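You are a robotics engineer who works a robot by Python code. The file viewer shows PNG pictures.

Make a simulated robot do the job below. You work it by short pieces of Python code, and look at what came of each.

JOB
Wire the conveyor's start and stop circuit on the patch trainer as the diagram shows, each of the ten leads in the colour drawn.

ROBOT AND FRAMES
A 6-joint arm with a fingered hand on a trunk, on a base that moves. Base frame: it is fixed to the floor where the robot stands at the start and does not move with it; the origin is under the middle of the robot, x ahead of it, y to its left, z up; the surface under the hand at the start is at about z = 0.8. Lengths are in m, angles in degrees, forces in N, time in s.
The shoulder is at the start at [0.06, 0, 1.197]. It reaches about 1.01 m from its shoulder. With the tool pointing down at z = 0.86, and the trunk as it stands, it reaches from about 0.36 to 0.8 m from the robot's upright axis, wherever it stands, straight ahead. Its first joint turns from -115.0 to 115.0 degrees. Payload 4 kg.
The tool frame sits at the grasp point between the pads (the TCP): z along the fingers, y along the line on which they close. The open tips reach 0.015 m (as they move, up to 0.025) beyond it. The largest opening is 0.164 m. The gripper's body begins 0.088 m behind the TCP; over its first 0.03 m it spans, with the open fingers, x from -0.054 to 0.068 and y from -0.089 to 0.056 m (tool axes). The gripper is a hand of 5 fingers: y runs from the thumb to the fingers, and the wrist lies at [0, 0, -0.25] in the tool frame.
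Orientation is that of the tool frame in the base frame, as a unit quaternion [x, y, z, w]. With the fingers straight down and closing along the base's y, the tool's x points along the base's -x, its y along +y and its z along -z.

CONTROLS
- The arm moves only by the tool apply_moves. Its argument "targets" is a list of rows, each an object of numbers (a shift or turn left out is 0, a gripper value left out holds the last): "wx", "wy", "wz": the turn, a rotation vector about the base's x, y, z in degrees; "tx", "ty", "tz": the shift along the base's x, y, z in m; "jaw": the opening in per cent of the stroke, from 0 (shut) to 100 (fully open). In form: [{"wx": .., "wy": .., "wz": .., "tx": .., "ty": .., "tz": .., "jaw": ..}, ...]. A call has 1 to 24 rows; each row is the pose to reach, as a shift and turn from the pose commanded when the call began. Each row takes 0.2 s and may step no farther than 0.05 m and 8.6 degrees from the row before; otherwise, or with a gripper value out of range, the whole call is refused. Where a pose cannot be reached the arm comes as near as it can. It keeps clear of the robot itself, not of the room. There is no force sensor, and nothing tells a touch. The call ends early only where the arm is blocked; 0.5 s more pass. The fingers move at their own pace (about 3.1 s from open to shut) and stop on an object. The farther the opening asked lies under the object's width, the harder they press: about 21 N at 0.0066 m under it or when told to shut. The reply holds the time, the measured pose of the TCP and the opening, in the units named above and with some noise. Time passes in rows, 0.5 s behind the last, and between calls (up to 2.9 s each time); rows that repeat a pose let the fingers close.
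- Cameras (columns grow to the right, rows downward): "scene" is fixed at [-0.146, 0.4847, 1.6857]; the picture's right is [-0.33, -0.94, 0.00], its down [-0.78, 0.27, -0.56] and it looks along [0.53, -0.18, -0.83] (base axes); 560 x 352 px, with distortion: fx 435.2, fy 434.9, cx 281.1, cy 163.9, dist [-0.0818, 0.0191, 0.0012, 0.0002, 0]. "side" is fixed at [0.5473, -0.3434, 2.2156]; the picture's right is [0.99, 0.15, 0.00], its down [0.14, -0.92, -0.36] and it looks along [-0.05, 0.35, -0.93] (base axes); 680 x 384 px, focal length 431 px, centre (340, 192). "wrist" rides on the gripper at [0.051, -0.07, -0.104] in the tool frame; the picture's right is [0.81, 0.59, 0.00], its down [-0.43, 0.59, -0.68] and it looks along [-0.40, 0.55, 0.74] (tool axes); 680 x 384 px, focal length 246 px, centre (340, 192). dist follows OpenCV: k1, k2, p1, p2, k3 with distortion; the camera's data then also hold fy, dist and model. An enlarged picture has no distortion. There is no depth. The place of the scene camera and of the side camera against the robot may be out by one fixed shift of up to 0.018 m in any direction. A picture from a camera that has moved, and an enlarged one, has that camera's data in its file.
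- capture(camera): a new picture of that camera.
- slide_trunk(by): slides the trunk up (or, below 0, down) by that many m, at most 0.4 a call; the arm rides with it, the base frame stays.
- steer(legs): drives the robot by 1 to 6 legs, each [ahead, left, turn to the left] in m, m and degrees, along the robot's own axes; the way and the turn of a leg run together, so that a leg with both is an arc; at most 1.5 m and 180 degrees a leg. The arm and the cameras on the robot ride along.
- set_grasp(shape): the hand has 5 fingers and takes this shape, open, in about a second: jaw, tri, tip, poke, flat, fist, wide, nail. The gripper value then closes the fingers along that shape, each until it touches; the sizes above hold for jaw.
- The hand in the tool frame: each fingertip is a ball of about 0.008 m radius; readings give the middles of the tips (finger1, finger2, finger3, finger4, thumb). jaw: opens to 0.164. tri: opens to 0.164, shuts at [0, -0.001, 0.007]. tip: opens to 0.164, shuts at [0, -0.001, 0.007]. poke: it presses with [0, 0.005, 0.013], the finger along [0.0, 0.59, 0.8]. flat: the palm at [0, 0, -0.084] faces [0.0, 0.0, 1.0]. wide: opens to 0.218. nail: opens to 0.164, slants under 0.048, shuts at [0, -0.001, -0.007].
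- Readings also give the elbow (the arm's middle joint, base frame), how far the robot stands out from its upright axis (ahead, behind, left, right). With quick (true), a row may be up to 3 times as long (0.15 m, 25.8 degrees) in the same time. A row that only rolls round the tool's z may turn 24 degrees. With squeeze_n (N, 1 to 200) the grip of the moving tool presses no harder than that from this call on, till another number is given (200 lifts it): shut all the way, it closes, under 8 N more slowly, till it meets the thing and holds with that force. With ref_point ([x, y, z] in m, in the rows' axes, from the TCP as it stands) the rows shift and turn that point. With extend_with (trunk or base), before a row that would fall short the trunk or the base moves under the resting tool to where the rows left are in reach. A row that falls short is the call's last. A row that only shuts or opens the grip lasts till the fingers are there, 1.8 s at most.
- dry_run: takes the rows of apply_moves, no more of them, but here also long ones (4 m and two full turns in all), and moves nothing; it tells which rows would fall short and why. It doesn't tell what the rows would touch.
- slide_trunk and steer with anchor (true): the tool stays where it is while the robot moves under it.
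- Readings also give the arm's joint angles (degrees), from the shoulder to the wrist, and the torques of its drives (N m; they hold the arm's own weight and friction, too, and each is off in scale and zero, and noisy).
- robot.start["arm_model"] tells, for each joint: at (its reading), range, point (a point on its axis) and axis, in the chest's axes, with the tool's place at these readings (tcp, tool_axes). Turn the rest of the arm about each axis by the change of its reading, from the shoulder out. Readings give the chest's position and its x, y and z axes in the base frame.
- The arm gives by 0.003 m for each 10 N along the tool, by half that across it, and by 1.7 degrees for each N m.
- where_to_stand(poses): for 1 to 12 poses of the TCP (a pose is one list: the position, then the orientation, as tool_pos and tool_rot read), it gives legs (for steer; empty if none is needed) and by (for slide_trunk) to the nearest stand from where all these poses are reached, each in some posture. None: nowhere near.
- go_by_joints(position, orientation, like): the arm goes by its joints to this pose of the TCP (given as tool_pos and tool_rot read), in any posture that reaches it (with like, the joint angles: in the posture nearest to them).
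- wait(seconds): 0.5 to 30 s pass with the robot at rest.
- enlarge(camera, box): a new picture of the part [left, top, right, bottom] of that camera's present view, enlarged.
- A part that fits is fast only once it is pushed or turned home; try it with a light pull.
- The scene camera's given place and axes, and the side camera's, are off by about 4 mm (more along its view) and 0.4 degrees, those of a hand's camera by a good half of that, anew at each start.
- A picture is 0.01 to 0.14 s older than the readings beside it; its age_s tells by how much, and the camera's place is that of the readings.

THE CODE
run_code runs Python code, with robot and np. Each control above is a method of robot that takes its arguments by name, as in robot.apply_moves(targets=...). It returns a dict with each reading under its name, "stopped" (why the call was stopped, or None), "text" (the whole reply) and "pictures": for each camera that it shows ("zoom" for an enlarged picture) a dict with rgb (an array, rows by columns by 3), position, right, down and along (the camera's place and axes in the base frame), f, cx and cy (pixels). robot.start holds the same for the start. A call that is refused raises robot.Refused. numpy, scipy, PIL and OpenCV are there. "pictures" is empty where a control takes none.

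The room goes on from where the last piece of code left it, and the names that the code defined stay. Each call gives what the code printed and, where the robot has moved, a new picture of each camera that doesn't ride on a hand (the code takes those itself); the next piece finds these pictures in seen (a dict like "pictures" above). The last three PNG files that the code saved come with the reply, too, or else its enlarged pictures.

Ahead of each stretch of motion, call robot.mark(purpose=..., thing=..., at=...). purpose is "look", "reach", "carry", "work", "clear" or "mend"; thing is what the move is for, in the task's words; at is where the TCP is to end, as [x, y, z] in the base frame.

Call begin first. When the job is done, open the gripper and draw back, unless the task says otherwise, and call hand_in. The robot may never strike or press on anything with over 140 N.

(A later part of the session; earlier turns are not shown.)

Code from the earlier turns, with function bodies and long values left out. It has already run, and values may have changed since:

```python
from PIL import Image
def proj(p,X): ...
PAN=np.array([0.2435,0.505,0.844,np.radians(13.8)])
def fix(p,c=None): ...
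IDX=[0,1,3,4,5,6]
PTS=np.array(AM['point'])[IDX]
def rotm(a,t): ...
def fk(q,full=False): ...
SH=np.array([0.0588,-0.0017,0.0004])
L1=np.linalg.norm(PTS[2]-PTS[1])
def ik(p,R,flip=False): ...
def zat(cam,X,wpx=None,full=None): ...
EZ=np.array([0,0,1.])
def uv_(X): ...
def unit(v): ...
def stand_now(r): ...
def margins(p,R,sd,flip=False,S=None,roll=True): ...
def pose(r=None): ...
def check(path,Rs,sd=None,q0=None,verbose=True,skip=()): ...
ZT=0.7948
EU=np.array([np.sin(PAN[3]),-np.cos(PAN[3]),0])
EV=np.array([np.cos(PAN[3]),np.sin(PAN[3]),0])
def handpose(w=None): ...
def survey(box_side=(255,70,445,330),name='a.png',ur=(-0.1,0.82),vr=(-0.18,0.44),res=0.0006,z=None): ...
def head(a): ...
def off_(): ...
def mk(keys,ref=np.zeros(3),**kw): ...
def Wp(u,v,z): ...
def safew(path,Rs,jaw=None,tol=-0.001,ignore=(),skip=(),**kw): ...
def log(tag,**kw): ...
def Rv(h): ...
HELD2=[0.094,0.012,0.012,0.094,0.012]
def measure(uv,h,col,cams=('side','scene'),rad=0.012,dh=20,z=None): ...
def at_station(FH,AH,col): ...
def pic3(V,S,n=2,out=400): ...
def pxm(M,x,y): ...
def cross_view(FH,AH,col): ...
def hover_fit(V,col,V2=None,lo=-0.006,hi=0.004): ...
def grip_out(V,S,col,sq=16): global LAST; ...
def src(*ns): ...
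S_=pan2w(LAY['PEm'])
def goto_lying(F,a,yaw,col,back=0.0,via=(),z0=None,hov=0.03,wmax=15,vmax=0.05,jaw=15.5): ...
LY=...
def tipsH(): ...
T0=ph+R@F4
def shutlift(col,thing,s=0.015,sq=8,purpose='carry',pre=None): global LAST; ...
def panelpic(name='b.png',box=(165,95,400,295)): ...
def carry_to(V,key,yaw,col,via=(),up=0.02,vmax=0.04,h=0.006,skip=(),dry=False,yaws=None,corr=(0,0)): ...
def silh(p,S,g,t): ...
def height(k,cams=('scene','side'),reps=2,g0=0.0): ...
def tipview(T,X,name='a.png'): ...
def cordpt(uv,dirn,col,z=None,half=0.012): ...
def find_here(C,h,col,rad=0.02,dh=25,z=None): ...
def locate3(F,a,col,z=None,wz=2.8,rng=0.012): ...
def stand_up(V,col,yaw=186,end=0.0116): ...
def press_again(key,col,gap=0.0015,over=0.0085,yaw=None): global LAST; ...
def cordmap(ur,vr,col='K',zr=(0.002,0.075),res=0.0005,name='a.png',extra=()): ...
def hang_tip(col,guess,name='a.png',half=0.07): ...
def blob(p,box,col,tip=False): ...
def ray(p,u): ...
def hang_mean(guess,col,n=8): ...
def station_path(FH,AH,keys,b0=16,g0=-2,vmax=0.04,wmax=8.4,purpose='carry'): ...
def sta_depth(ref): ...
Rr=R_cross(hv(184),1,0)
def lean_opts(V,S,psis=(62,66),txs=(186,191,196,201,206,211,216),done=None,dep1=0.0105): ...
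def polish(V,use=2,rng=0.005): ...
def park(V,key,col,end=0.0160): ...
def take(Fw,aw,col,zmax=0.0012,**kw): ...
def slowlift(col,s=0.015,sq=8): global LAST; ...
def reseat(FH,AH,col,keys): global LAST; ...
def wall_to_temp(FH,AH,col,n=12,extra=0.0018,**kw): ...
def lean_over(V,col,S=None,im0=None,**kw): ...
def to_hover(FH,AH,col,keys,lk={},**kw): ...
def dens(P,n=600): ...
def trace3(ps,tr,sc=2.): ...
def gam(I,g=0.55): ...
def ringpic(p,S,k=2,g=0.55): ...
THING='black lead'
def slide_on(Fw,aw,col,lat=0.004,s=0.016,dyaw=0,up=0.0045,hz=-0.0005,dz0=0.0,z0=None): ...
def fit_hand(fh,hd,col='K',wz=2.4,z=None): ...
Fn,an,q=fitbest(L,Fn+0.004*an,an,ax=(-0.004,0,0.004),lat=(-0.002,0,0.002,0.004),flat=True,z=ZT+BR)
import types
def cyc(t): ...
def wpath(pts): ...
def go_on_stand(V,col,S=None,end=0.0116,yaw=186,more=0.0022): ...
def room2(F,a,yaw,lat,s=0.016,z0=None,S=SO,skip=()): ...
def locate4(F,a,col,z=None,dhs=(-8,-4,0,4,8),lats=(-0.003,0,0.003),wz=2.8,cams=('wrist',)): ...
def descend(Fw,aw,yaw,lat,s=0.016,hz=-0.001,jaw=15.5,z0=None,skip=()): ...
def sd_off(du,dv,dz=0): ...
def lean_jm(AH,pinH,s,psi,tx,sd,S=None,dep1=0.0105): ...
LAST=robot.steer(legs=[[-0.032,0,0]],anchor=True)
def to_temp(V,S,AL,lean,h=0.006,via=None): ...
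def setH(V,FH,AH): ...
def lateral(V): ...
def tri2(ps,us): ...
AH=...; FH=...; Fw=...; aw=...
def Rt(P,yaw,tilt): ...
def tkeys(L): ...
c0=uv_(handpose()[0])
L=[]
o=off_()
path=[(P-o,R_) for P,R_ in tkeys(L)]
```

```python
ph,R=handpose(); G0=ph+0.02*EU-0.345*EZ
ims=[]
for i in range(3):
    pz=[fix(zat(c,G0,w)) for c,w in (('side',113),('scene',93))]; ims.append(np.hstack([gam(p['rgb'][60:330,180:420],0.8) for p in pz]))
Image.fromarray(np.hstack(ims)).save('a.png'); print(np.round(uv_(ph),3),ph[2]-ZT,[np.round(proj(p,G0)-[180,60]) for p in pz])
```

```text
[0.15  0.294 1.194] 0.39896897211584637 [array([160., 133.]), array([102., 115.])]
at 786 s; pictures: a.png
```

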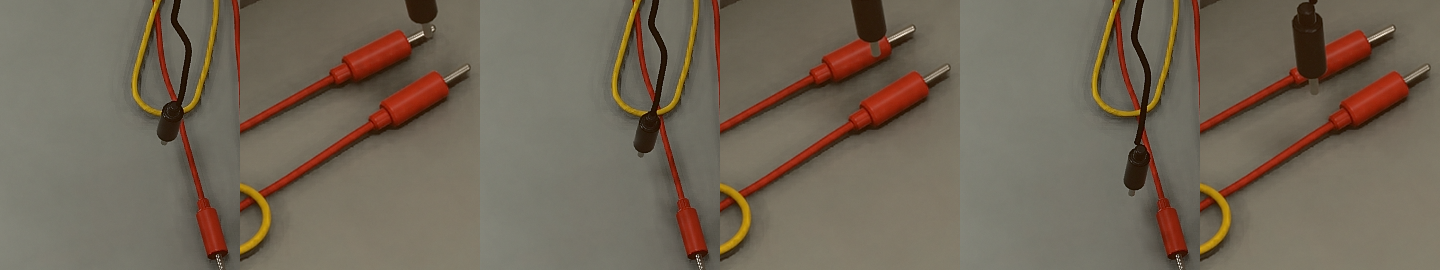

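```python
c0=uv_(ph); A0=np.array([c0[0],c0[1],c0[2]-ZT,192,22.]); A1=np.array([0.578,0.228,0.385,184,18.]); L=[]
for i in range(1,20): s=cyc(i/19); L.append(tuple(A0+(A1-A0)*s))
o=off_(); p1=[(P-o,R_) for P,R_ in tkeys(L)]
robot.mark(purpose='carry',thing=THING+': lay its loose end on free table',at=list(map(float,Wp(0.40,0.06,ZT+0.255))))
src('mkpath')
L2=[(0.577,0.227,0.372,184,17.5),(0.574,0.224,0.358,184,17),(0.566,0.217,0.347,184,16),(0.553,0.205,0.338,184,15),(0.535,0.188,0.329,184,13.5),(0.512,0.167,0.319,184,12),(0.486,0.143,0.307,183,10),(0.460,0.119,0.294,183,8),(0.436,0.097,0.279,183,6),(0.417,0.078,0.264,182,4),(0.406,0.064,0.251,182,2.5),(0.404,0.056,0.243,182,2)]
p2=[(P-o,R_) for P,R_ in tkeys(L2)]
if safew(p1+p2,HELD2,jaw=0,squeeze_n=8):
    panelpic('a.png',(280,10,460,170))
    p=zat('side',Wp(0.55,0.17,ZT),wpx=140); Image.fromarray(gam(p['rgb'],0.8)).resize((1020,576),Image.LANCZOS).save('b.png')
```

```text
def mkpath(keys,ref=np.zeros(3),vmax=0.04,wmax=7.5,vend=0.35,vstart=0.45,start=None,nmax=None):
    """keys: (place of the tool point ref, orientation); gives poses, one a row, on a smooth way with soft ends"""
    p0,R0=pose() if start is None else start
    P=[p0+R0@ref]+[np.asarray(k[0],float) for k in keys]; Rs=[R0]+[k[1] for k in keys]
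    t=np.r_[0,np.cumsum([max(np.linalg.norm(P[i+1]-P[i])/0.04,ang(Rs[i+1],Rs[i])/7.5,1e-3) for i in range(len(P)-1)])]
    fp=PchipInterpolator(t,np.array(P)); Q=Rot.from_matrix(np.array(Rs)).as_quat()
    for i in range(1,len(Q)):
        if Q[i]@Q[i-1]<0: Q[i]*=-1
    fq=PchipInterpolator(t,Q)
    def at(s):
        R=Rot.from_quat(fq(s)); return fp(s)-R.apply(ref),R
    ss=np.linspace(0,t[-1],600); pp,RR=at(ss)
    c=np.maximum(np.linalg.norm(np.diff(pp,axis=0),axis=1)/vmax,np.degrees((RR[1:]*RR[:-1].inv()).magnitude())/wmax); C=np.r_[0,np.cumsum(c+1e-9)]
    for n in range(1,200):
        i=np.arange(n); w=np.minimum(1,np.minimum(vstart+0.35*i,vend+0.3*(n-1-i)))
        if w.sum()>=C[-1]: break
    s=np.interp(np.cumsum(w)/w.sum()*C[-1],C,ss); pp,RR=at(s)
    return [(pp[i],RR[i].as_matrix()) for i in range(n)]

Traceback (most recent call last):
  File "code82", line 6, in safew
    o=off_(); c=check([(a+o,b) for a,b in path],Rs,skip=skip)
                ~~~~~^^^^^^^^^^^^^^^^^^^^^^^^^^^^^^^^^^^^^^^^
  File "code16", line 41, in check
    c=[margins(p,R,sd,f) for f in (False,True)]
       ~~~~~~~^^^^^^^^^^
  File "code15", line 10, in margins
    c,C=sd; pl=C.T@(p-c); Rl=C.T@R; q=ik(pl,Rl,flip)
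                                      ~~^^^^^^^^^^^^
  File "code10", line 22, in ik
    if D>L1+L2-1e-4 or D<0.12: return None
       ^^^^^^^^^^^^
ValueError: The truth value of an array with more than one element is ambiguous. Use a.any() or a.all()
at 789 s; pictures: none, as the robot has not moved
```

```python
import dis
LAYP=L2; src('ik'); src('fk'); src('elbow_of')
def gl(code):
    s={i.argval for i in dis.get_instructions(code) if i.opname=='LOAD_GLOBAL'}
    for c in code.co_consts:
        if isinstance(c,types.CodeType): s|=gl(c)
    return s
use={}
for k,v in list(globals().items()):
    if isinstance(v,types.FunctionType) and v.__globals__ is globals():
        for n in gl(v.__code__):
            if n in globals() and not callable(globals()[n]) and not isinstance(globals()[n],types.ModuleType): use.setdefault(n,[]).append(k)
print({k:v[:2] for k,v in use.items()}); print(L1, robot.start['arm_model'])
```

```text
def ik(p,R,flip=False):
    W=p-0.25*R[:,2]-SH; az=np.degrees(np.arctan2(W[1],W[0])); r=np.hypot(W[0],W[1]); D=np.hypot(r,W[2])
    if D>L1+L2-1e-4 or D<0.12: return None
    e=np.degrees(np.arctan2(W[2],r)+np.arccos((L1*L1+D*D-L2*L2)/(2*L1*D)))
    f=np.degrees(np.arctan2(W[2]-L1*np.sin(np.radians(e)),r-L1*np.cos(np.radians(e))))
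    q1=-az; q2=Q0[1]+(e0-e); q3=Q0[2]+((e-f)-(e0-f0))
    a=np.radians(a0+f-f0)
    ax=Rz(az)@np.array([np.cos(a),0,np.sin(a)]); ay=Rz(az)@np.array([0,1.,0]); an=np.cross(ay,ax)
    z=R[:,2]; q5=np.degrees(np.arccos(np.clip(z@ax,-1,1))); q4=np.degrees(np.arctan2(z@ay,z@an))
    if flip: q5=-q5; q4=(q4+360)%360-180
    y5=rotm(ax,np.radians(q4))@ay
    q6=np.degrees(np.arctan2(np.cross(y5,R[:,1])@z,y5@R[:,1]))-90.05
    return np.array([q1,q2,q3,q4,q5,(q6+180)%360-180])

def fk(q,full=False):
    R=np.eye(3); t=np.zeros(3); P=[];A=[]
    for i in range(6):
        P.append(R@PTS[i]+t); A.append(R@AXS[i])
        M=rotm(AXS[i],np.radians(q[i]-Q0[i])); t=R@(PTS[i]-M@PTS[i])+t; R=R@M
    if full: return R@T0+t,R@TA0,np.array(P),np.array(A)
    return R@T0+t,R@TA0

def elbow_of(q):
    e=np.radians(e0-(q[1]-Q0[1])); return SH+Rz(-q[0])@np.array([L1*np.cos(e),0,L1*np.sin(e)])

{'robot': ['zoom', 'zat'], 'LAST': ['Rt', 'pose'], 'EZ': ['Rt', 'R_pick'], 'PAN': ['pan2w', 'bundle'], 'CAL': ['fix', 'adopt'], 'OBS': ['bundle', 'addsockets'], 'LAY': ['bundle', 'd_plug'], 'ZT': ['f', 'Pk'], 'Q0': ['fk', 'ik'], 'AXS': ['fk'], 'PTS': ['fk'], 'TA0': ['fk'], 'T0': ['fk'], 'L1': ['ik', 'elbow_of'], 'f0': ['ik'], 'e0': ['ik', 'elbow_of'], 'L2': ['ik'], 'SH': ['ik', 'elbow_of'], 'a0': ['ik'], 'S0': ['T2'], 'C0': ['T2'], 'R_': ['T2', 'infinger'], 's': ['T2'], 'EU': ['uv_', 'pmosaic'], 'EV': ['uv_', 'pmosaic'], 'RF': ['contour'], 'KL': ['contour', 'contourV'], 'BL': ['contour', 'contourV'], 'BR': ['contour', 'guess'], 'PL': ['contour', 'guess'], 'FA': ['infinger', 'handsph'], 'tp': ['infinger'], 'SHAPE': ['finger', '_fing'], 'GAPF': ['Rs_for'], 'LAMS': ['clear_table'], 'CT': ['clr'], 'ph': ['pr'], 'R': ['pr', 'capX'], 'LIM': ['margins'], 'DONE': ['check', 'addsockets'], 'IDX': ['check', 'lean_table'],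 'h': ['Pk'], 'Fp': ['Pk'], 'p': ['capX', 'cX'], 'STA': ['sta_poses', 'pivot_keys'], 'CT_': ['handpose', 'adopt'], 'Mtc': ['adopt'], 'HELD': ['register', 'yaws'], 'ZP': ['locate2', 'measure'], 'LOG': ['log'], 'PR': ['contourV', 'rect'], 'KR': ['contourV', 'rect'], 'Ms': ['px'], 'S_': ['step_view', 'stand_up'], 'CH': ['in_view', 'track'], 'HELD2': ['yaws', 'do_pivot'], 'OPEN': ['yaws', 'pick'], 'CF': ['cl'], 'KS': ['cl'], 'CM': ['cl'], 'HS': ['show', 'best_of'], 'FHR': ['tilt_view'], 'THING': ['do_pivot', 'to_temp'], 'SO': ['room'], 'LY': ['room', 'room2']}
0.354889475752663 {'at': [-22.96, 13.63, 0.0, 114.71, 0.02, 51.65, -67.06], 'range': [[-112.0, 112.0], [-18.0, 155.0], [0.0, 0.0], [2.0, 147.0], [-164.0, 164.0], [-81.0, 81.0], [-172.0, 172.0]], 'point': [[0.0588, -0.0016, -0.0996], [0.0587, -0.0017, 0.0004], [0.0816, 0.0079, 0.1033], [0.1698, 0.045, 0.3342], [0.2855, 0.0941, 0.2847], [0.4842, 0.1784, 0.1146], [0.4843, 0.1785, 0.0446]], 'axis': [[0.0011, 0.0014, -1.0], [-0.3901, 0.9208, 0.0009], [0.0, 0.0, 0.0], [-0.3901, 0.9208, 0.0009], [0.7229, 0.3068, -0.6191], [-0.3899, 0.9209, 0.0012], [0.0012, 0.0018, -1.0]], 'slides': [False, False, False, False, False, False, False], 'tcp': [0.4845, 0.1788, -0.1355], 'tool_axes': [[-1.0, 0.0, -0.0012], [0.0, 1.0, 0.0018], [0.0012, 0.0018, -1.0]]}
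at 789 s; pictures: none, as the robot has not moved
```

```python
print(np.linalg.norm(PTS[2]-PTS[1]),np.linalg.norm(PTS[2]-SH),L1, np.linalg.norm(PTS[4]-PTS[2]))
L2=float(np.linalg.norm(PTS[4]-PTS[2]))
q=np.array(LAST['joint angles'])[IDX]; p_,Rr=fk(q); print(np.round(ik(p_,Rr)-q,2)); print(np.round(margins(pose()[0],pose()[1],stand_now(LAST))[0]-q,2))
import copy
KEEP={k:copy.deepcopy(globals()[k]) for k in ['EZ','PAN','CAL','LAY','ZT','Q0','AXS','PTS','TA0','T0','L1','L2','f0','e0','SH','a0','EU','EV','RF','KL','BL','BR','PL','FA','LIM','IDX','STA','CT_','HELD','HELD2','OPEN','ZP','PR','KR','S_','CH','CF','KS','CM','HS','SO']}
def restore(): globals().update(copy.deepcopy(KEEP))
```

```text
0.354889475752663 0.3548581829407348 0.354889475752663 0.40603827405800064
Traceback (most recent call last):
  File "code375", line 3, in <module>
    q=np.array(LAST['joint angles'])[IDX]; p_,Rr=fk(q); print(np.round(ik(p_,Rr)-q,2)); print(np.round(margins(pose()[0],pose()[1],stand_now(LAST))[0]-q,2))
                                                                       ~~~~~~~~~^~
TypeError: unsupported operand type(s) for -: 'NoneType' and 'float'
at 789 s; pictures: none, as the robot has not moved
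```

```python
print(T0); print(np.round(margins(pose()[0],pose()[1],stand_now(LAST))[0]-q,2))
T0=np.array(robot.start['arm_model']['tcp']); p_,Rr=fk(q); print(np.round(ik(p_,Rr)-q,2))
import copy
KEEP={k:copy.deepcopy(globals()[k]) for k in ['EZ','PAN','CAL','LAY','ZT','Q0','AXS','PTS','TA0','T0','L1','L2','f0','e0','SH','a0','EU','EV','RF','KL','BL','BR','PL','FA','LIM','IDX','STA','CT_','HELD','HELD2','OPEN','ZP','PR','KR','S_','CH','CF','KS','CM','HS','SO']}
def restore(): globals().update(copy.deepcopy(KEEP))
o=off_(); c=check([(a+o,b) for a,b in p1+p2],HELD2)
```

```text
[0.2621 0.1301 0.9189]
[-0.24  0.32 -0.34 -0.07  0.06  0.19]
[ 0.03  0.    0.03  0.1  -0.02 -0.1 ]
rows 31 joint margin 21 chest 0.219 step 6 min q5 48 end [ 18.  18. 112.   0.  48. -21.] {}
at 793 s; pictures: none, as the robot has not moved
```

```python
robot.mark(purpose='carry',thing=THING+': lay its loose end on free table',at=list(map(float,Wp(0.404,0.056,ZT+0.243))))
if safew(p1+p2[:4],HELD2,jaw=0,squeeze_n=8) and safew(p2[4:],HELD2,jaw=0,squeeze_n=8):
    panelpic('a.png',(280,10,460,170))
    p=zat('side',Wp(0.55,0.17,ZT),wpx=140); Image.fromarray(gam(p['rgb'],0.8)).resize((1020,576),Image.LANCZOS).save('b.png')
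```

```text
rows 23 joint margin 21 chest 0.326 step 4 min q5 54 end [ 26.  33.  76.   1.  56. -31.] {}
t 798.9 err mm [-0.4 -1.7 -0.7] deg 0.28 width 0.0107 q [26.7, 32.4, 0.0, 76.1, 1.0, 56.5, -31.2]
rows 8 joint margin 26 chest 0.217 step 6 min q5 48 end [ 18.  18. 112.   0.  48. -21.] {}
t 801.7 err mm [-1.3  0.2  0.7] deg 0.36 width 0.0106 q [18.3, 17.1, 0.0, 112.3, 0.0, 48.6, -20.7]
at 802 s; pictures: scene, side, a.png, b.png
```

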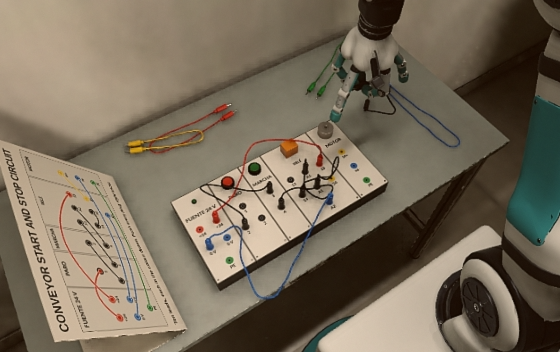

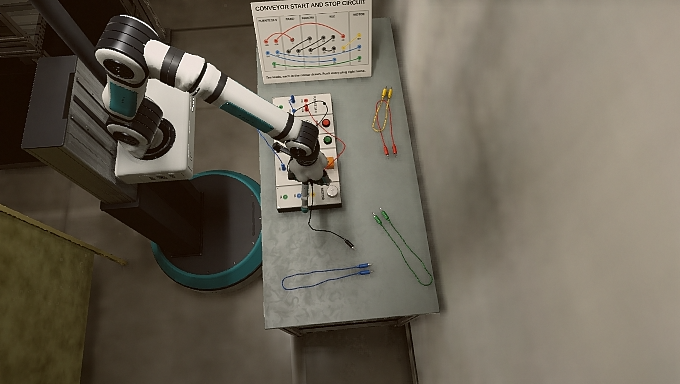

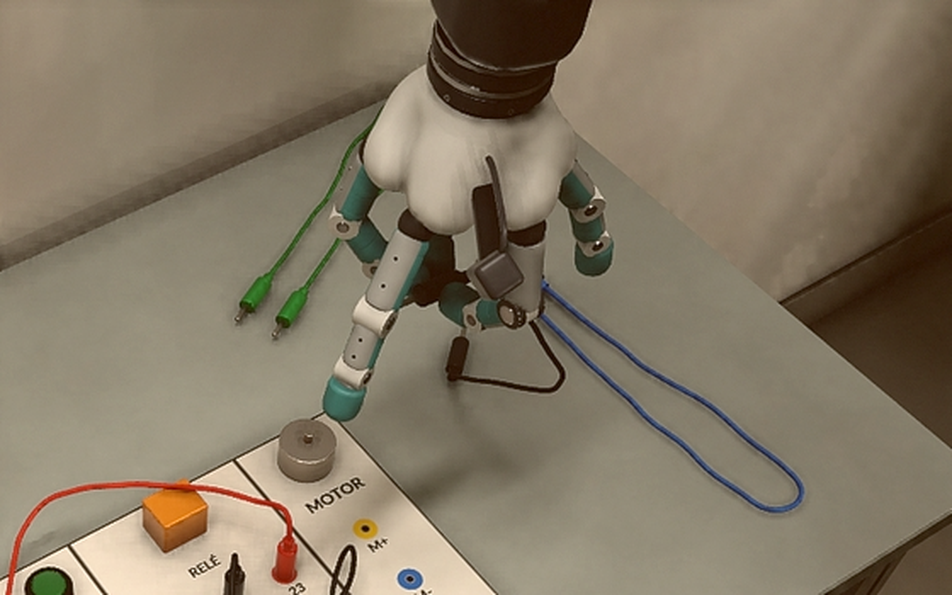

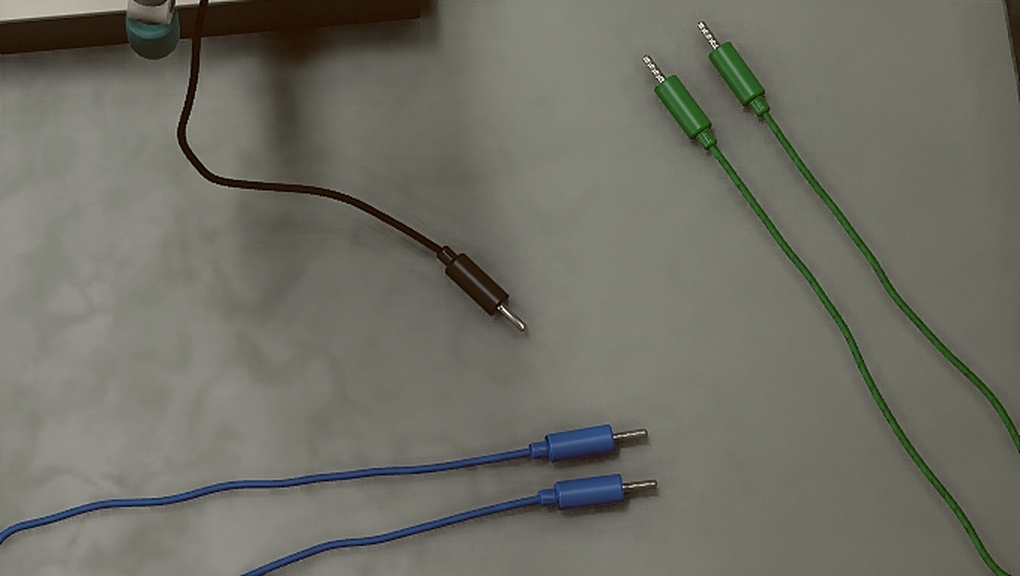

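```python
FH,AH,im=cross_view(FH,AH,'K'); Image.fromarray(gam(im,0.8)).save('b.png'); log('now')
if FH[2]<-0.0052 and abs(AH[2])<0.12:
    path,K,ref=station_path(FH,AH,[(0.445,0.005,ZT+0.20,182,3),(0.505,-0.05,ZT+0.125,182,7),(0.515,-0.062,0.885,182,10)])
    if safew(path,HELD2,jaw=0,squeeze_n=8):
        F2,A2,im,x=at_station(FH,AH,'K'); Image.fromarray(gam(im,0.8)).save('a.png')
```

```text
front [16.9 -1.4 -7.6] axis [ 0.98  -0.02  -0.197] psi -11 (32, 33) ['T s=16.0 d=12.7', 'f2 s=8.9 d=10.8', 'f3 s=25.1 d=12.1'] off chord 5.0 | tip [0.3693 0.0512] 209.5 over panel tilt 100.6
now tips R [93.5 12.3 13.  93.7 13.1] z [ 6.2 -7.6 -8.2  4.8 -8.5] az [ -18.   50.  131. -162.  -89.] tq [-0.41, -16.7, -1.27, -6.65, 0.05, -0.05, 0.06]
at 802 s; pictures: b.png
```

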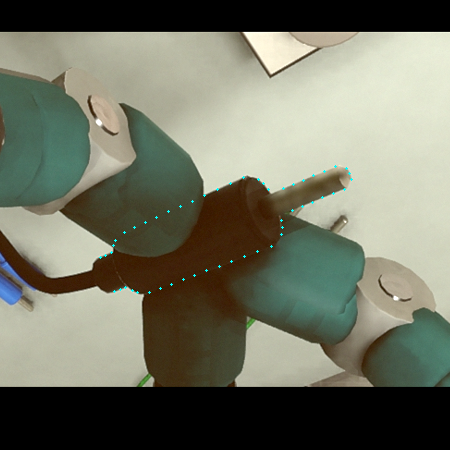

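```python
FH,AH=reseat(FH,AH,'K',[(0.407,0.02,ZT+0.185,183,0),(0.403,-0.04,ZT+0.11,184,0)])
panelpic('a.png',(290,50,470,210))
```

```text
rows 8 joint margin 16 chest 0.156 step 6 min q5 17 end [ 22.  32. 131.   0.  17. -26.] {'panel': 4}
t 803.7 err mm [ 1.1 -0.4  0.5] deg 0.30 width 0.0106 q [22.4, 31.0, 0.0, 131.4, 0.3, 17.4, -26.9]
no sockets seen
[ 2.   0.6 -7.2]
t 805.7 width 0.0211 
hand over panel 0.9
shut tips R [118.1  14.3  13.9 117.9  14.8] z [-11.2  -6.8  -7.  -10.5  -7.5] az [ -18.   54.  129. -162.  -91.] tq [-0.03, -14.95, -0.9, -1.06, 0.03, 0.07, -0.01]
0.012
front [16.3 -1.5 -5.5] axis [ 1.    -0.009  0.004] psi 0 (28, 30) ['T s=16.5 d=13.6', 'f2 s=8.1 d=13.1', 'f3 s=25.2 d=12.1'] off chord 1.6 | tip [ 0.3595 -0.062 ] 7.0 over panel tilt 89.7
at 806 s; pictures: scene, side, c.png, a.png
```

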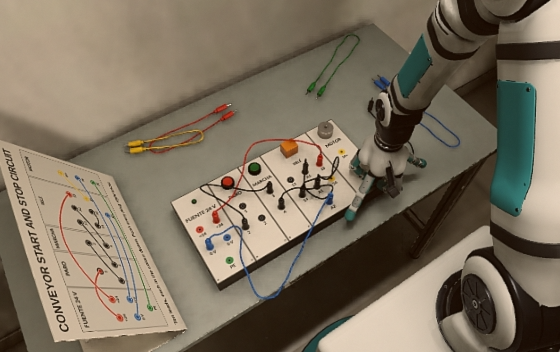

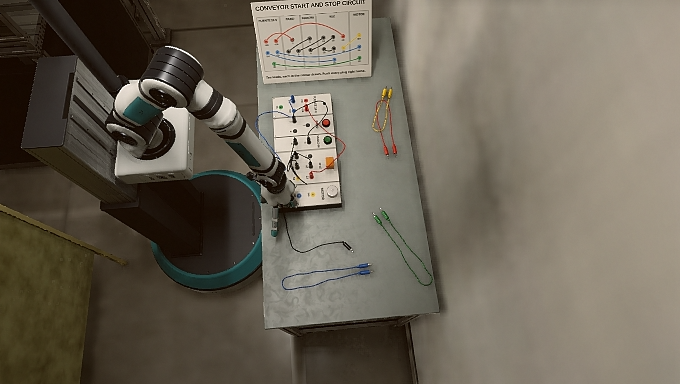

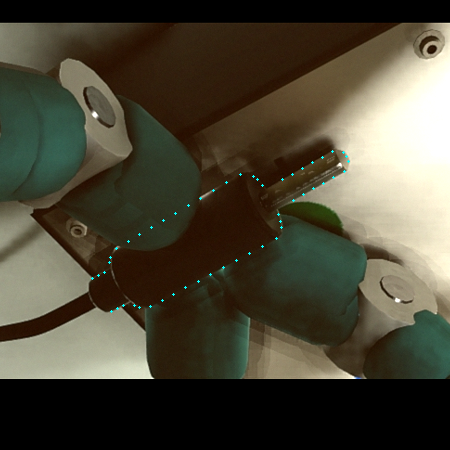

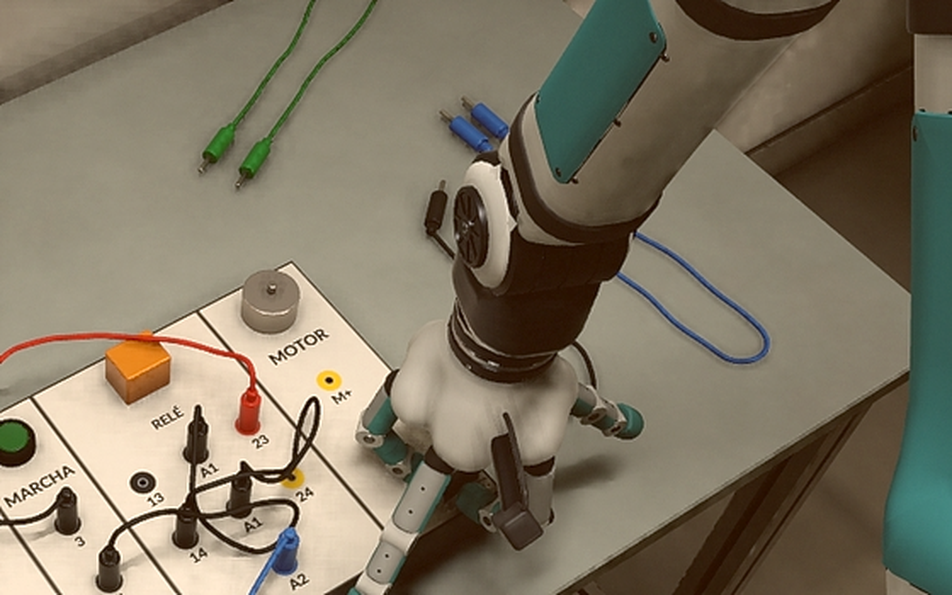

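```python
V=to_hover(FH,AH,'K',[(0.395,-0.06,PAN[2]+0.014,184,1),(0.44,-0.068,PAN[2]+0.022,182,9)]); print(V.get('hover'))
```

```text
rows 5 joint margin 15 chest 0.146 step 28 min q5 14 end [ 22.  35. 132. -72.  15.  49.] {'panel': 5, 'table': 2}
t 807.9 err mm [-0.2  1.3 -3.3] deg 0.45 width 0.0128 q [22.0, 34.5, 0.0, 132.6, -70.9, 14.5, 47.6]
front [16.3 -1.  -6.4] axis [ 0.999 -0.03  -0.035] psi -2 (31, 33) ['T s=16.5 d=13.2', 'f2 s=9.1 d=11.5', 'f3 s=24.9 d=12.0'] off chord 2.5 | tip [ 0.4193 -0.068 ] -9.9 over panel tilt 76.3
no sockets seen
tip [ 0.4193 -0.068 ] 9.9 under the top
rows 9 joint margin 14 chest 0.146 step 9 min q5 13 end [ 25.  31. 132. -21.  15.  -5.] {'panel': 1, 'table': 0}
t 810.2 err mm [ 1.4 -2.2 -1.3] deg 0.22 width 0.0113 q [24.8, 30.4, 0.0, 131.5, -20.7, 15.6, -5.2]
wrist tied to ['PEm', '24'] shift [-1.3 -0.6 -0.4] [ 0.01  0.01 -0.03] rms 0.1
front [ 9.3 -1.1  6.1] axis [0.767 0.015 0.641] psi 40 (29, 30) ['T s=16.9 d=13.0', 'f2 s=11.2 d=13.7', 'f3 s=22.3 d=11.9'] off chord 1.7 | tip [ 0.4158 -0.0676] -6.2 over panel tilt 43.8
1.7 psi 62 tool x 201 jm 3 {'panel': 8, 'table': 2}
1.7 psi 62 tool x 197 jm 4 {'panel': 6, 'table': 2}
rows 10 joint margin 3 chest 0.105 step 26 min q5 13 end [   4.   30.  144. -115.   28.   87.] {'panel': 8, 'table': 16}
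t 813.3 err mm [-2.5  2.7 -0.1] deg 0.34 width 0.0107 q [3.8, 28.3, 0.0, 144.7, -113.7, 27.8, 85.9]
wrist tied to ['PEm', '13'] shift [-0.7 -0.5 -0.5] [ 0.07 -0.01 -0.06] rms 0.2
front [ 9.1 -0.5  7.6] axis [0.734 0.022 0.679] psi 43 (41, 42) ['T s=17.3 d=13.7', 'f2 s=12.6 d=14.0', 'f3 s=20.6 d=10.5'] off chord 2.1 | tip [ 0.3724 -0.0555] 4.8 over panel tilt 17.2
front [ 9.5 -1.3  6.2] axis [0.725 0.029 0.688] psi 44 ((54, 55), 'axial 0.0 (7.8)') ['T s=16.7 d=12.3', 'f2 s=11.9 d=13.5', 'f3 s=19.8 d=11.6'] off chord 0.9 | tip [ 0.3719 -0.0566] 5.8 over panel tilt 16.6
True
at 813 s; pictures: scene, side, b.png, a.png
```

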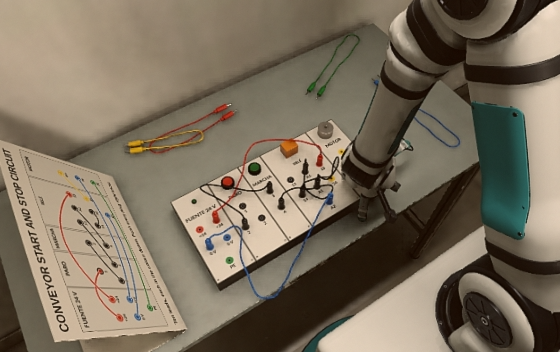

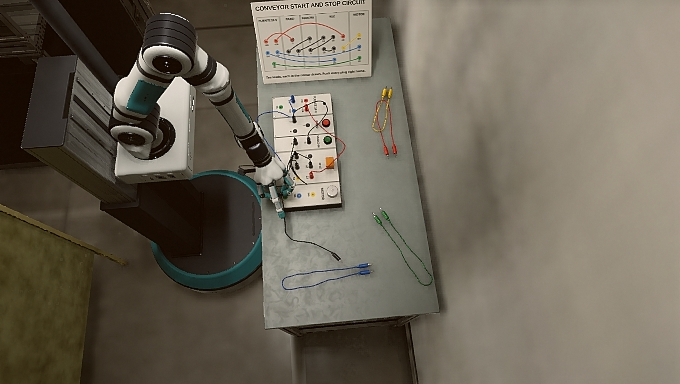

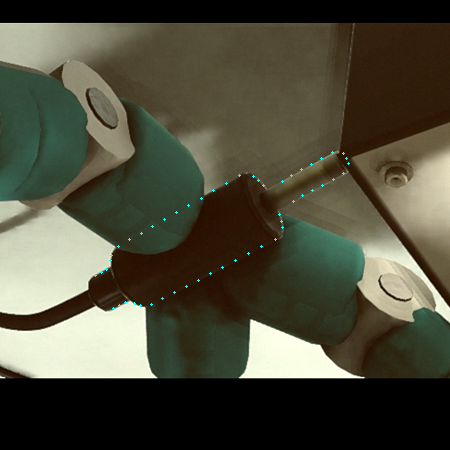

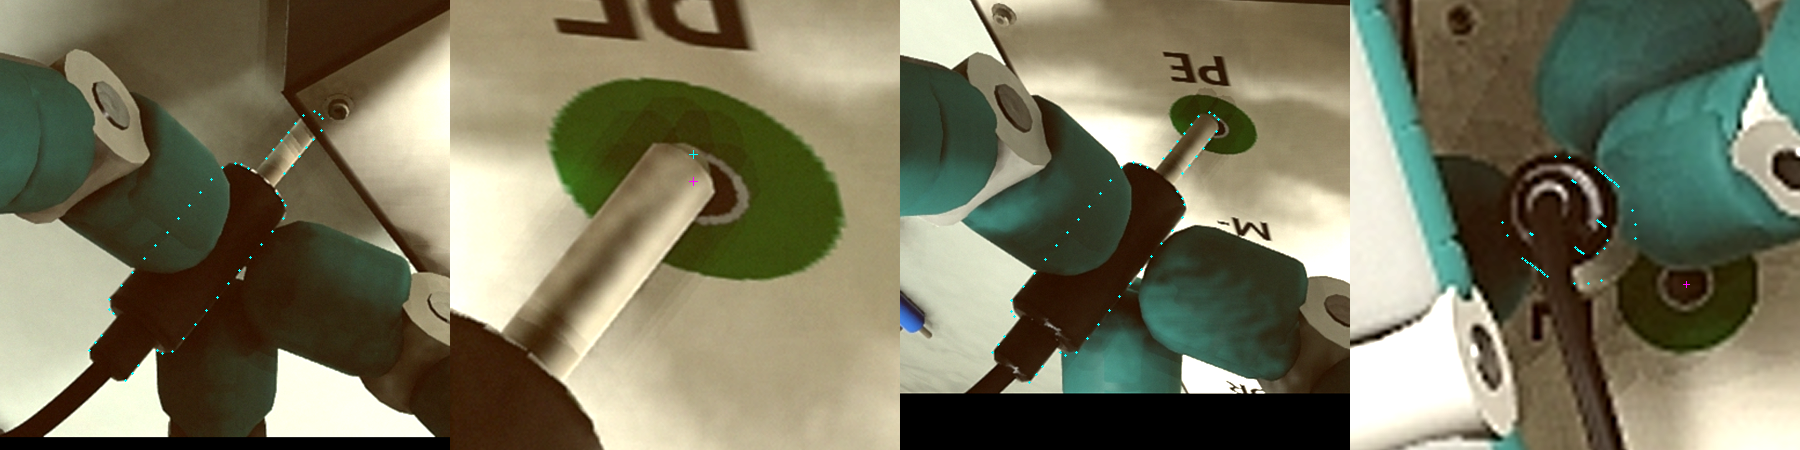

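```python
V,ok=stand_up(V,'K'); print(ok)
Image.fromarray(gam(robot.capture(camera='wrist')['pictures']['wrist']['rgb'],0.7)).resize((1020,576),Image.LANCZOS).save('c.png')
```

```text
t 814.4 width 0.0107 
wrist tied to ['PEm', '13'] shift [-1.7  0.2 -0.1] [ 0.04 -0.   -0.01] rms 0.1
front [ 9.4 -1.1  6.7] axis [0.761 0.034 0.648] psi 40 (35, 35) ['T s=16.8 d=12.8', 'f2 s=11.6 d=14.2', 'f3 s=20.1 d=11.4'] off chord 2.3 | tip [ 0.3754 -0.0471] -2.3 over panel tilt 19.7
t 817.2 width 0.0098 
wrist tied to ['PEm'] shift [-0.1 -0.4 -0.1] [-0.    0.   -0.01] rms 0.0
front [ 5.  -3.2  9.7] axis [ 0.517 -0.098  0.851] psi 58 (20, 22) ['T s=16.3 d=12.9', 'f2 s=17.5 d=13.6', 'f3 s=22.4 d=12.1'] off chord 2.2 | tip [ 0.376  -0.0474] -10.2 over panel tilt 1.5
rows 9 joint margin 5 chest 0.118 step 34 min q5 13 end [ 19.  30. 130.   0.  20. -25.] {'panel': 7, 'table': 4, 'A2': 25, 'A1l': 26}
t 819.8 err mm [ 1.9  0.8 -1.2] deg 0.50 width 0.0248 q [19.1, 28.8, 0.0, 130.7, 0.7, 20.1, -25.6]
wrist tied to ['24', 'M+'] shift [-1.7 -0.5 -1.3] [-0.03  0.01  0.03] rms 0.2
front [-0.8 -1.8 17.8] axis [0.046 0.003 0.999] psi 87 (25, 28) ['T s=26.5 d=18.7', 'f2 s=25.0 d=22.3', 'f3 s=25.6 d=20.2'] off chord -4.0 | tip [ 0.3759 -0.0472] -9.6 over panel tilt 2.6
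True
at 820 s; pictures: scene, side, b.png, a.png, c.png
```

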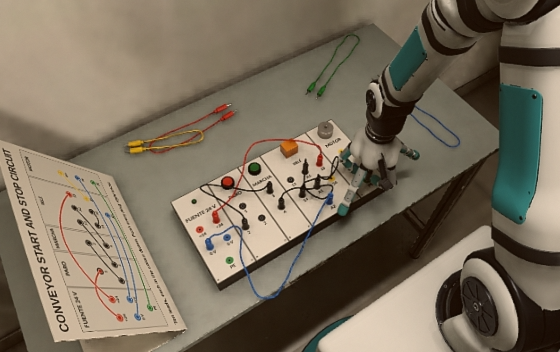

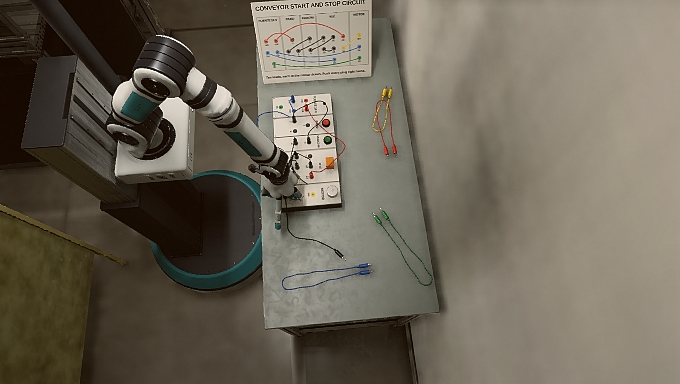

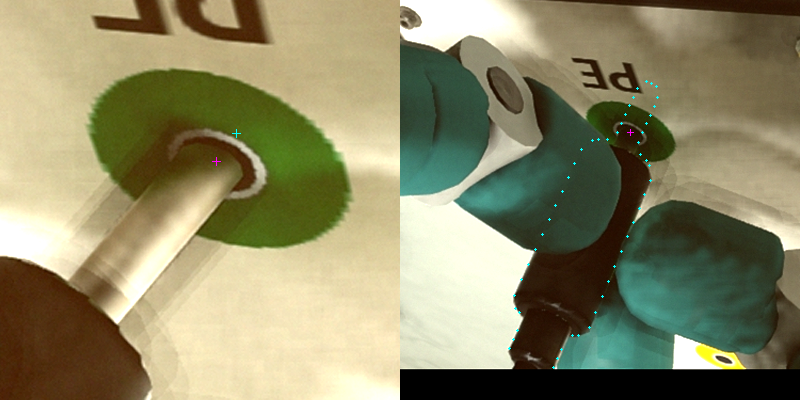

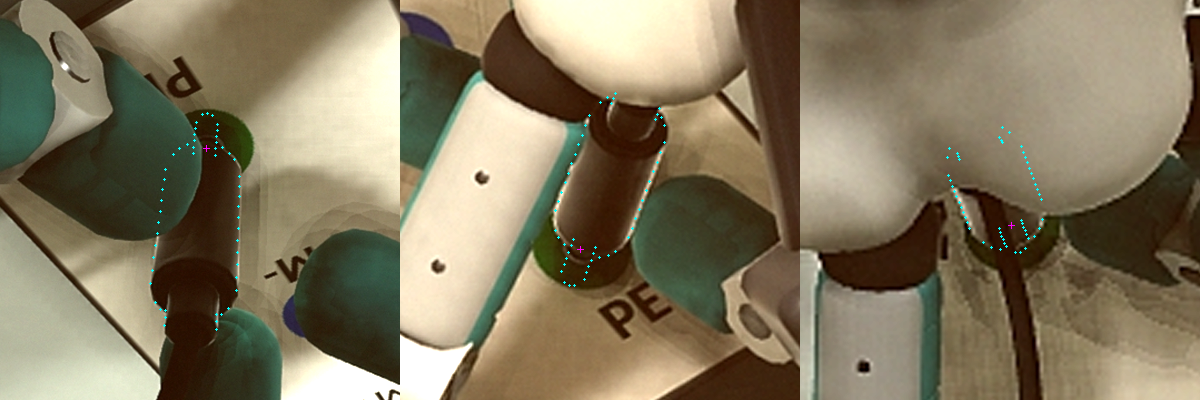

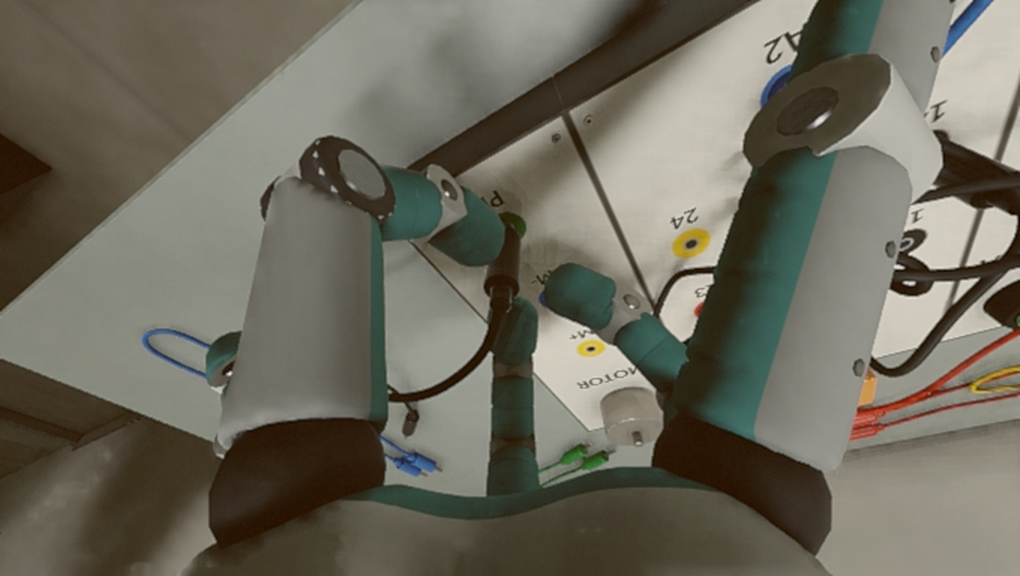

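```python
V=grip_out(V,S_,'K'); im=pic3(V,S_); Image.fromarray(im).save('b.png')
if V['q'][0]>=16 and abs(V['FH'][2]-0.0195)<0.004:
    V=carry_to(V,'M+',200,'K',up=0.008)
```

```text
centre [-1.1 -2.6  1.4]
shut 821.4 0.0088
t 822.7 width 0.0087 
wrist tied to ['PEm', '24'] shift [-2.  -0.6 -0.5] [ 0.02  0.01 -0.06] rms 0.2
front [ 1.4  1.3 23. ] axis [0.04  0.037 0.998] psi 87 ((20, 21), 'axial 0.2 3.1') ['T s=31.1 d=10.8', 'f2 s=31.1 d=12.1', 'f3 s=31.1 d=11.6'] off chord -3.7 | tip [ 0.3756 -0.0455] 3.6 over panel tilt 3.3
rows 6 joint margin 18 chest 0.165 step 5 min q5 24 end [ 16.  35. 115.   0.  31. -36.] {'A2': 13, 'A1l': 22}
t 824.3 err mm [ 0.2 -0.2  1.8] deg 0.32 width 0.0087 q [15.9, 33.5, 0.0, 115.5, 0.6, 31.0, -36.7]
wrist tied to ['M-', '24', 'M+'] shift [-0.4 -0.8 -0.4] [ 0.02  0.04 -0.13] rms 0.4
front [ 1.   1.1 19.4] axis [0.035 0.029 0.999] psi 87 ((23, 24), 'axial -5.6 4.3') ['T s=27.4 d=10.9', 'f2 s=27.6 d=12.0', 'f3 s=27.5 d=11.4'] off chord -3.7 | tip [0.3757 0.0436] 9.1 over panel tilt 2.9
tip off the hole [-0.2 -3.5  9.1]
at 826 s; pictures: scene, side, b.png, a.png
```

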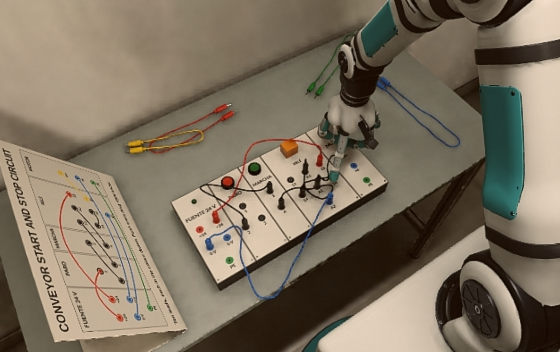

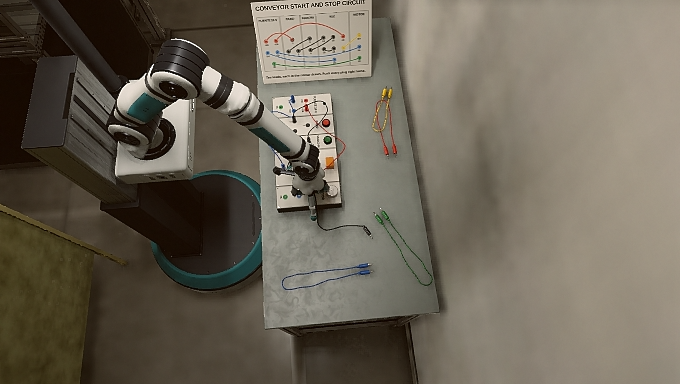

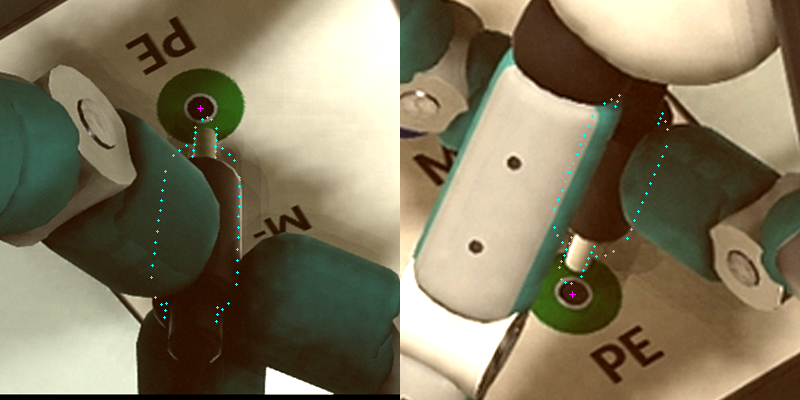

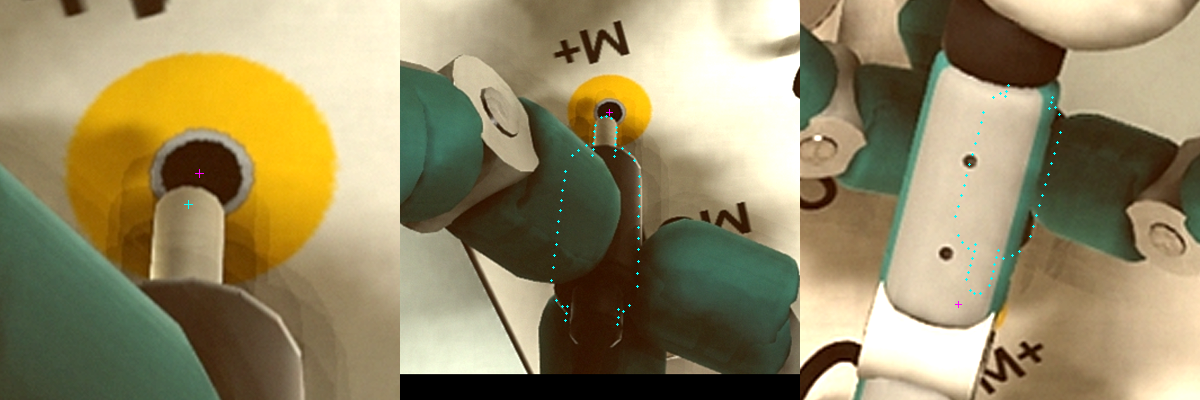

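```python
V=hover_fit(dict(FH=np.array([0.0007,0.0009,0.0197]),AH=unit([0.035,0.029,1])),'K',V2=V,lo=-0.002,hi=0.002)
gapM=park(V,'M+','K'); print(gapM)
ts=survey(ur=(0.25,0.75),vr=(-0.1,0.42),res=0.0006)
Image.fromarray(gam(robot.capture(camera='wrist')['pictures']['wrist']['rgb'],0.7)).resize((1020,576),Image.LANCZOS).save('c.png')
```

```text
front [ 1.   1.1 19.3] axis [0.039 0.027 0.999] psi 87 ((23, 23), 'axial -0.2 4.8') ['T s=27.3 d=10.9', 'f2 s=27.5 d=12.1', 'f3 s=27.5 d=11.3'] off chord -3.6 | tip [0.3757 0.0436] 9.2 over panel tilt 3.1
t 828.1 width 0.0088 
wrist tied to ['M-', '24'] shift [-0.8  0.5 -0.3] [ 0.02  0.01 -0.05] rms 0.2
front [ 2.   0.3 16.3] axis [-0.006  0.005  1.   ] psi 90 (11, 11) ['T s=24.0 d=11.0', 'f2 s=23.6 d=9.3', 'f3 s=24.3 d=12.9'] off chord -5.6 | tip [0.3759 0.0472] -9.5 over panel tilt 0.5
gap under the body 6.7 mm, hand over panel 22.9
t 830.7 width 0.0253
0.006669458005051365
at 831 s; pictures: scene, side, a.png, c.png
```

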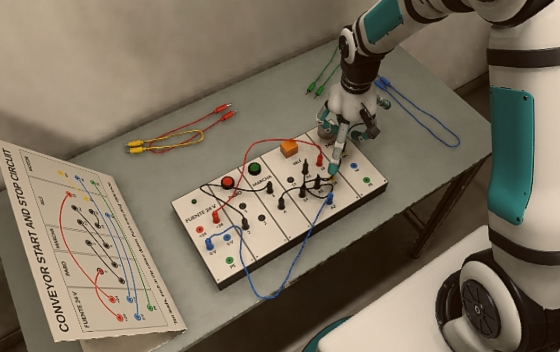

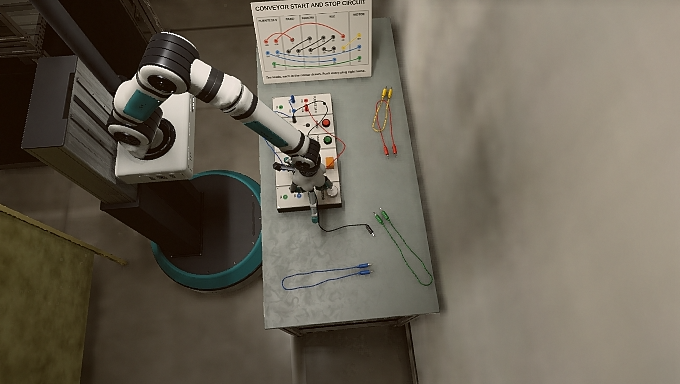

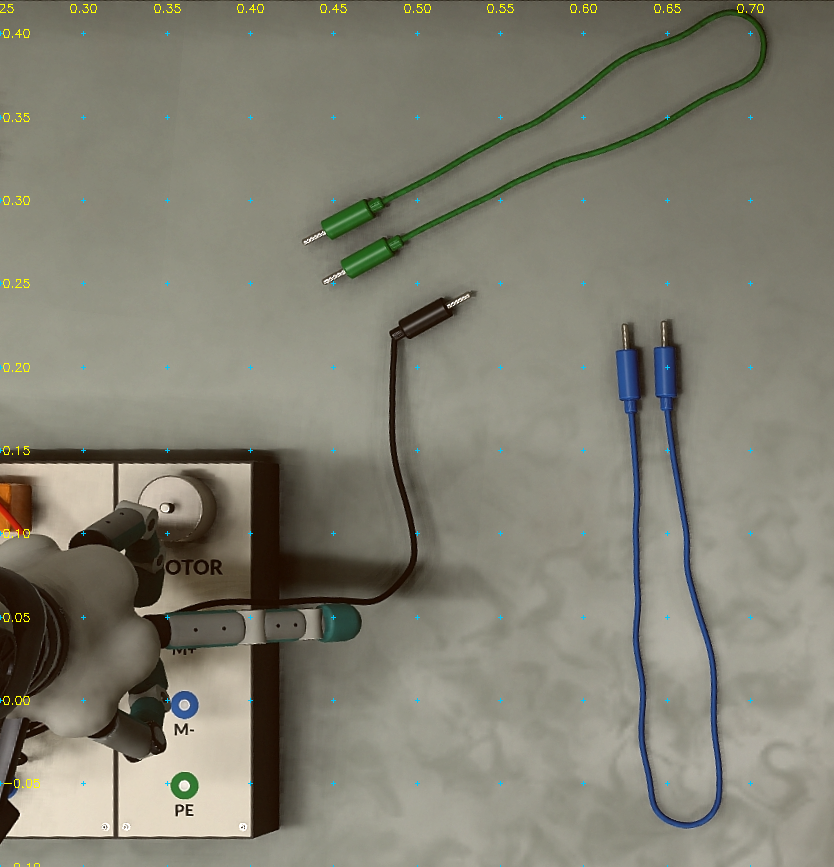

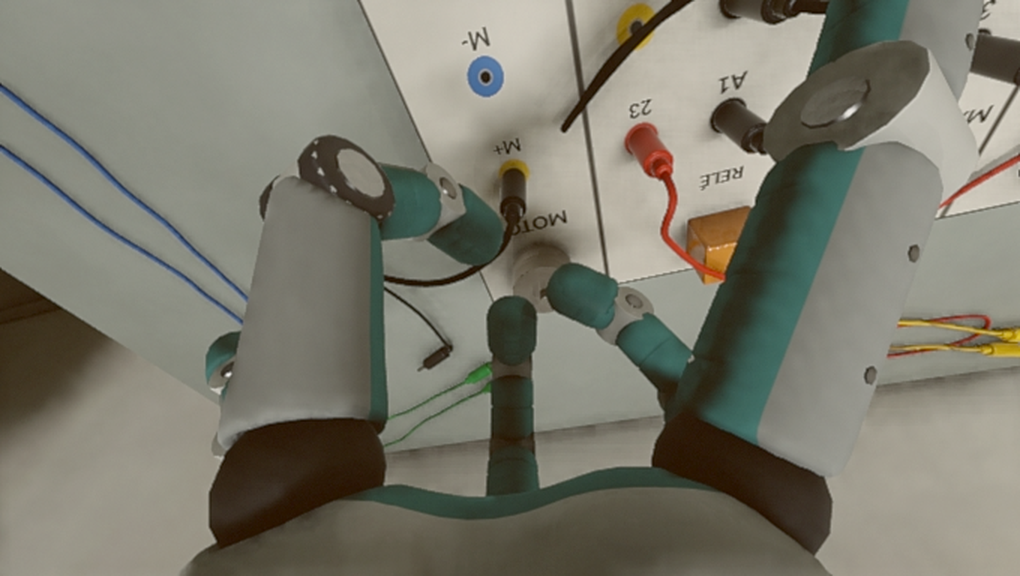

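```python
LY.pop('Ka2',None); LY.pop('Ka1',None)
F,a,im=measure((0.505,0.23),26,'K'); Image.fromarray(im).save('b.png')
for dy in (-6,0,6): print(dy,room2(F,a,head(a)+dy,0.0012))
Fw,aw=goto_lying(F,a,head(a),'K',via=[(0.38,0.052,PAN[2]+0.11,197),(0.43,0.12,PAN[2]+0.125,130),(0.485,0.20,PAN[2]+0.08,55)])
Fw,aw=locate4(Fw,aw,'K',dhs=(-4,0,4),lats=(-0.002,0,0.002))
```

```text
plug [0.5205 0.2374] heading 29 (39, 48) [0.98, 0.01] 1
-6 ({'G2': -7.1}, array([-112.,  -36.,  -12.]))
0 ({'G2': -7.3}, array([-112.,  -36.,  -12.]))
6 ({'G2': -7.1}, array([-112.,  -36.,  -12.]))
rows 16 joint margin 25 chest 0.219 step 14 min q5 37 end [ 22.  68.  59.   0.  53. 129.] {'table': 28}
t 835.2 err mm [-1.3  2.3 -1.4] deg 0.15 width 0.0253 q [21.7, 67.0, 0.0, 60.3, 0.0, 52.7, 129.3]
wrist [0.5205 0.2361] heading 28 (27, 28) axial 0.0 (2.8) against the start value, mm [ 0.  -1.3 -0. ]
[0.5205 0.2361] heading 28 (28, 29) 3.1 in hand [17.7  1.4 24.9] [1.   0.01 0.  ]
at 835 s; pictures: scene, side, b.png, a.png
```

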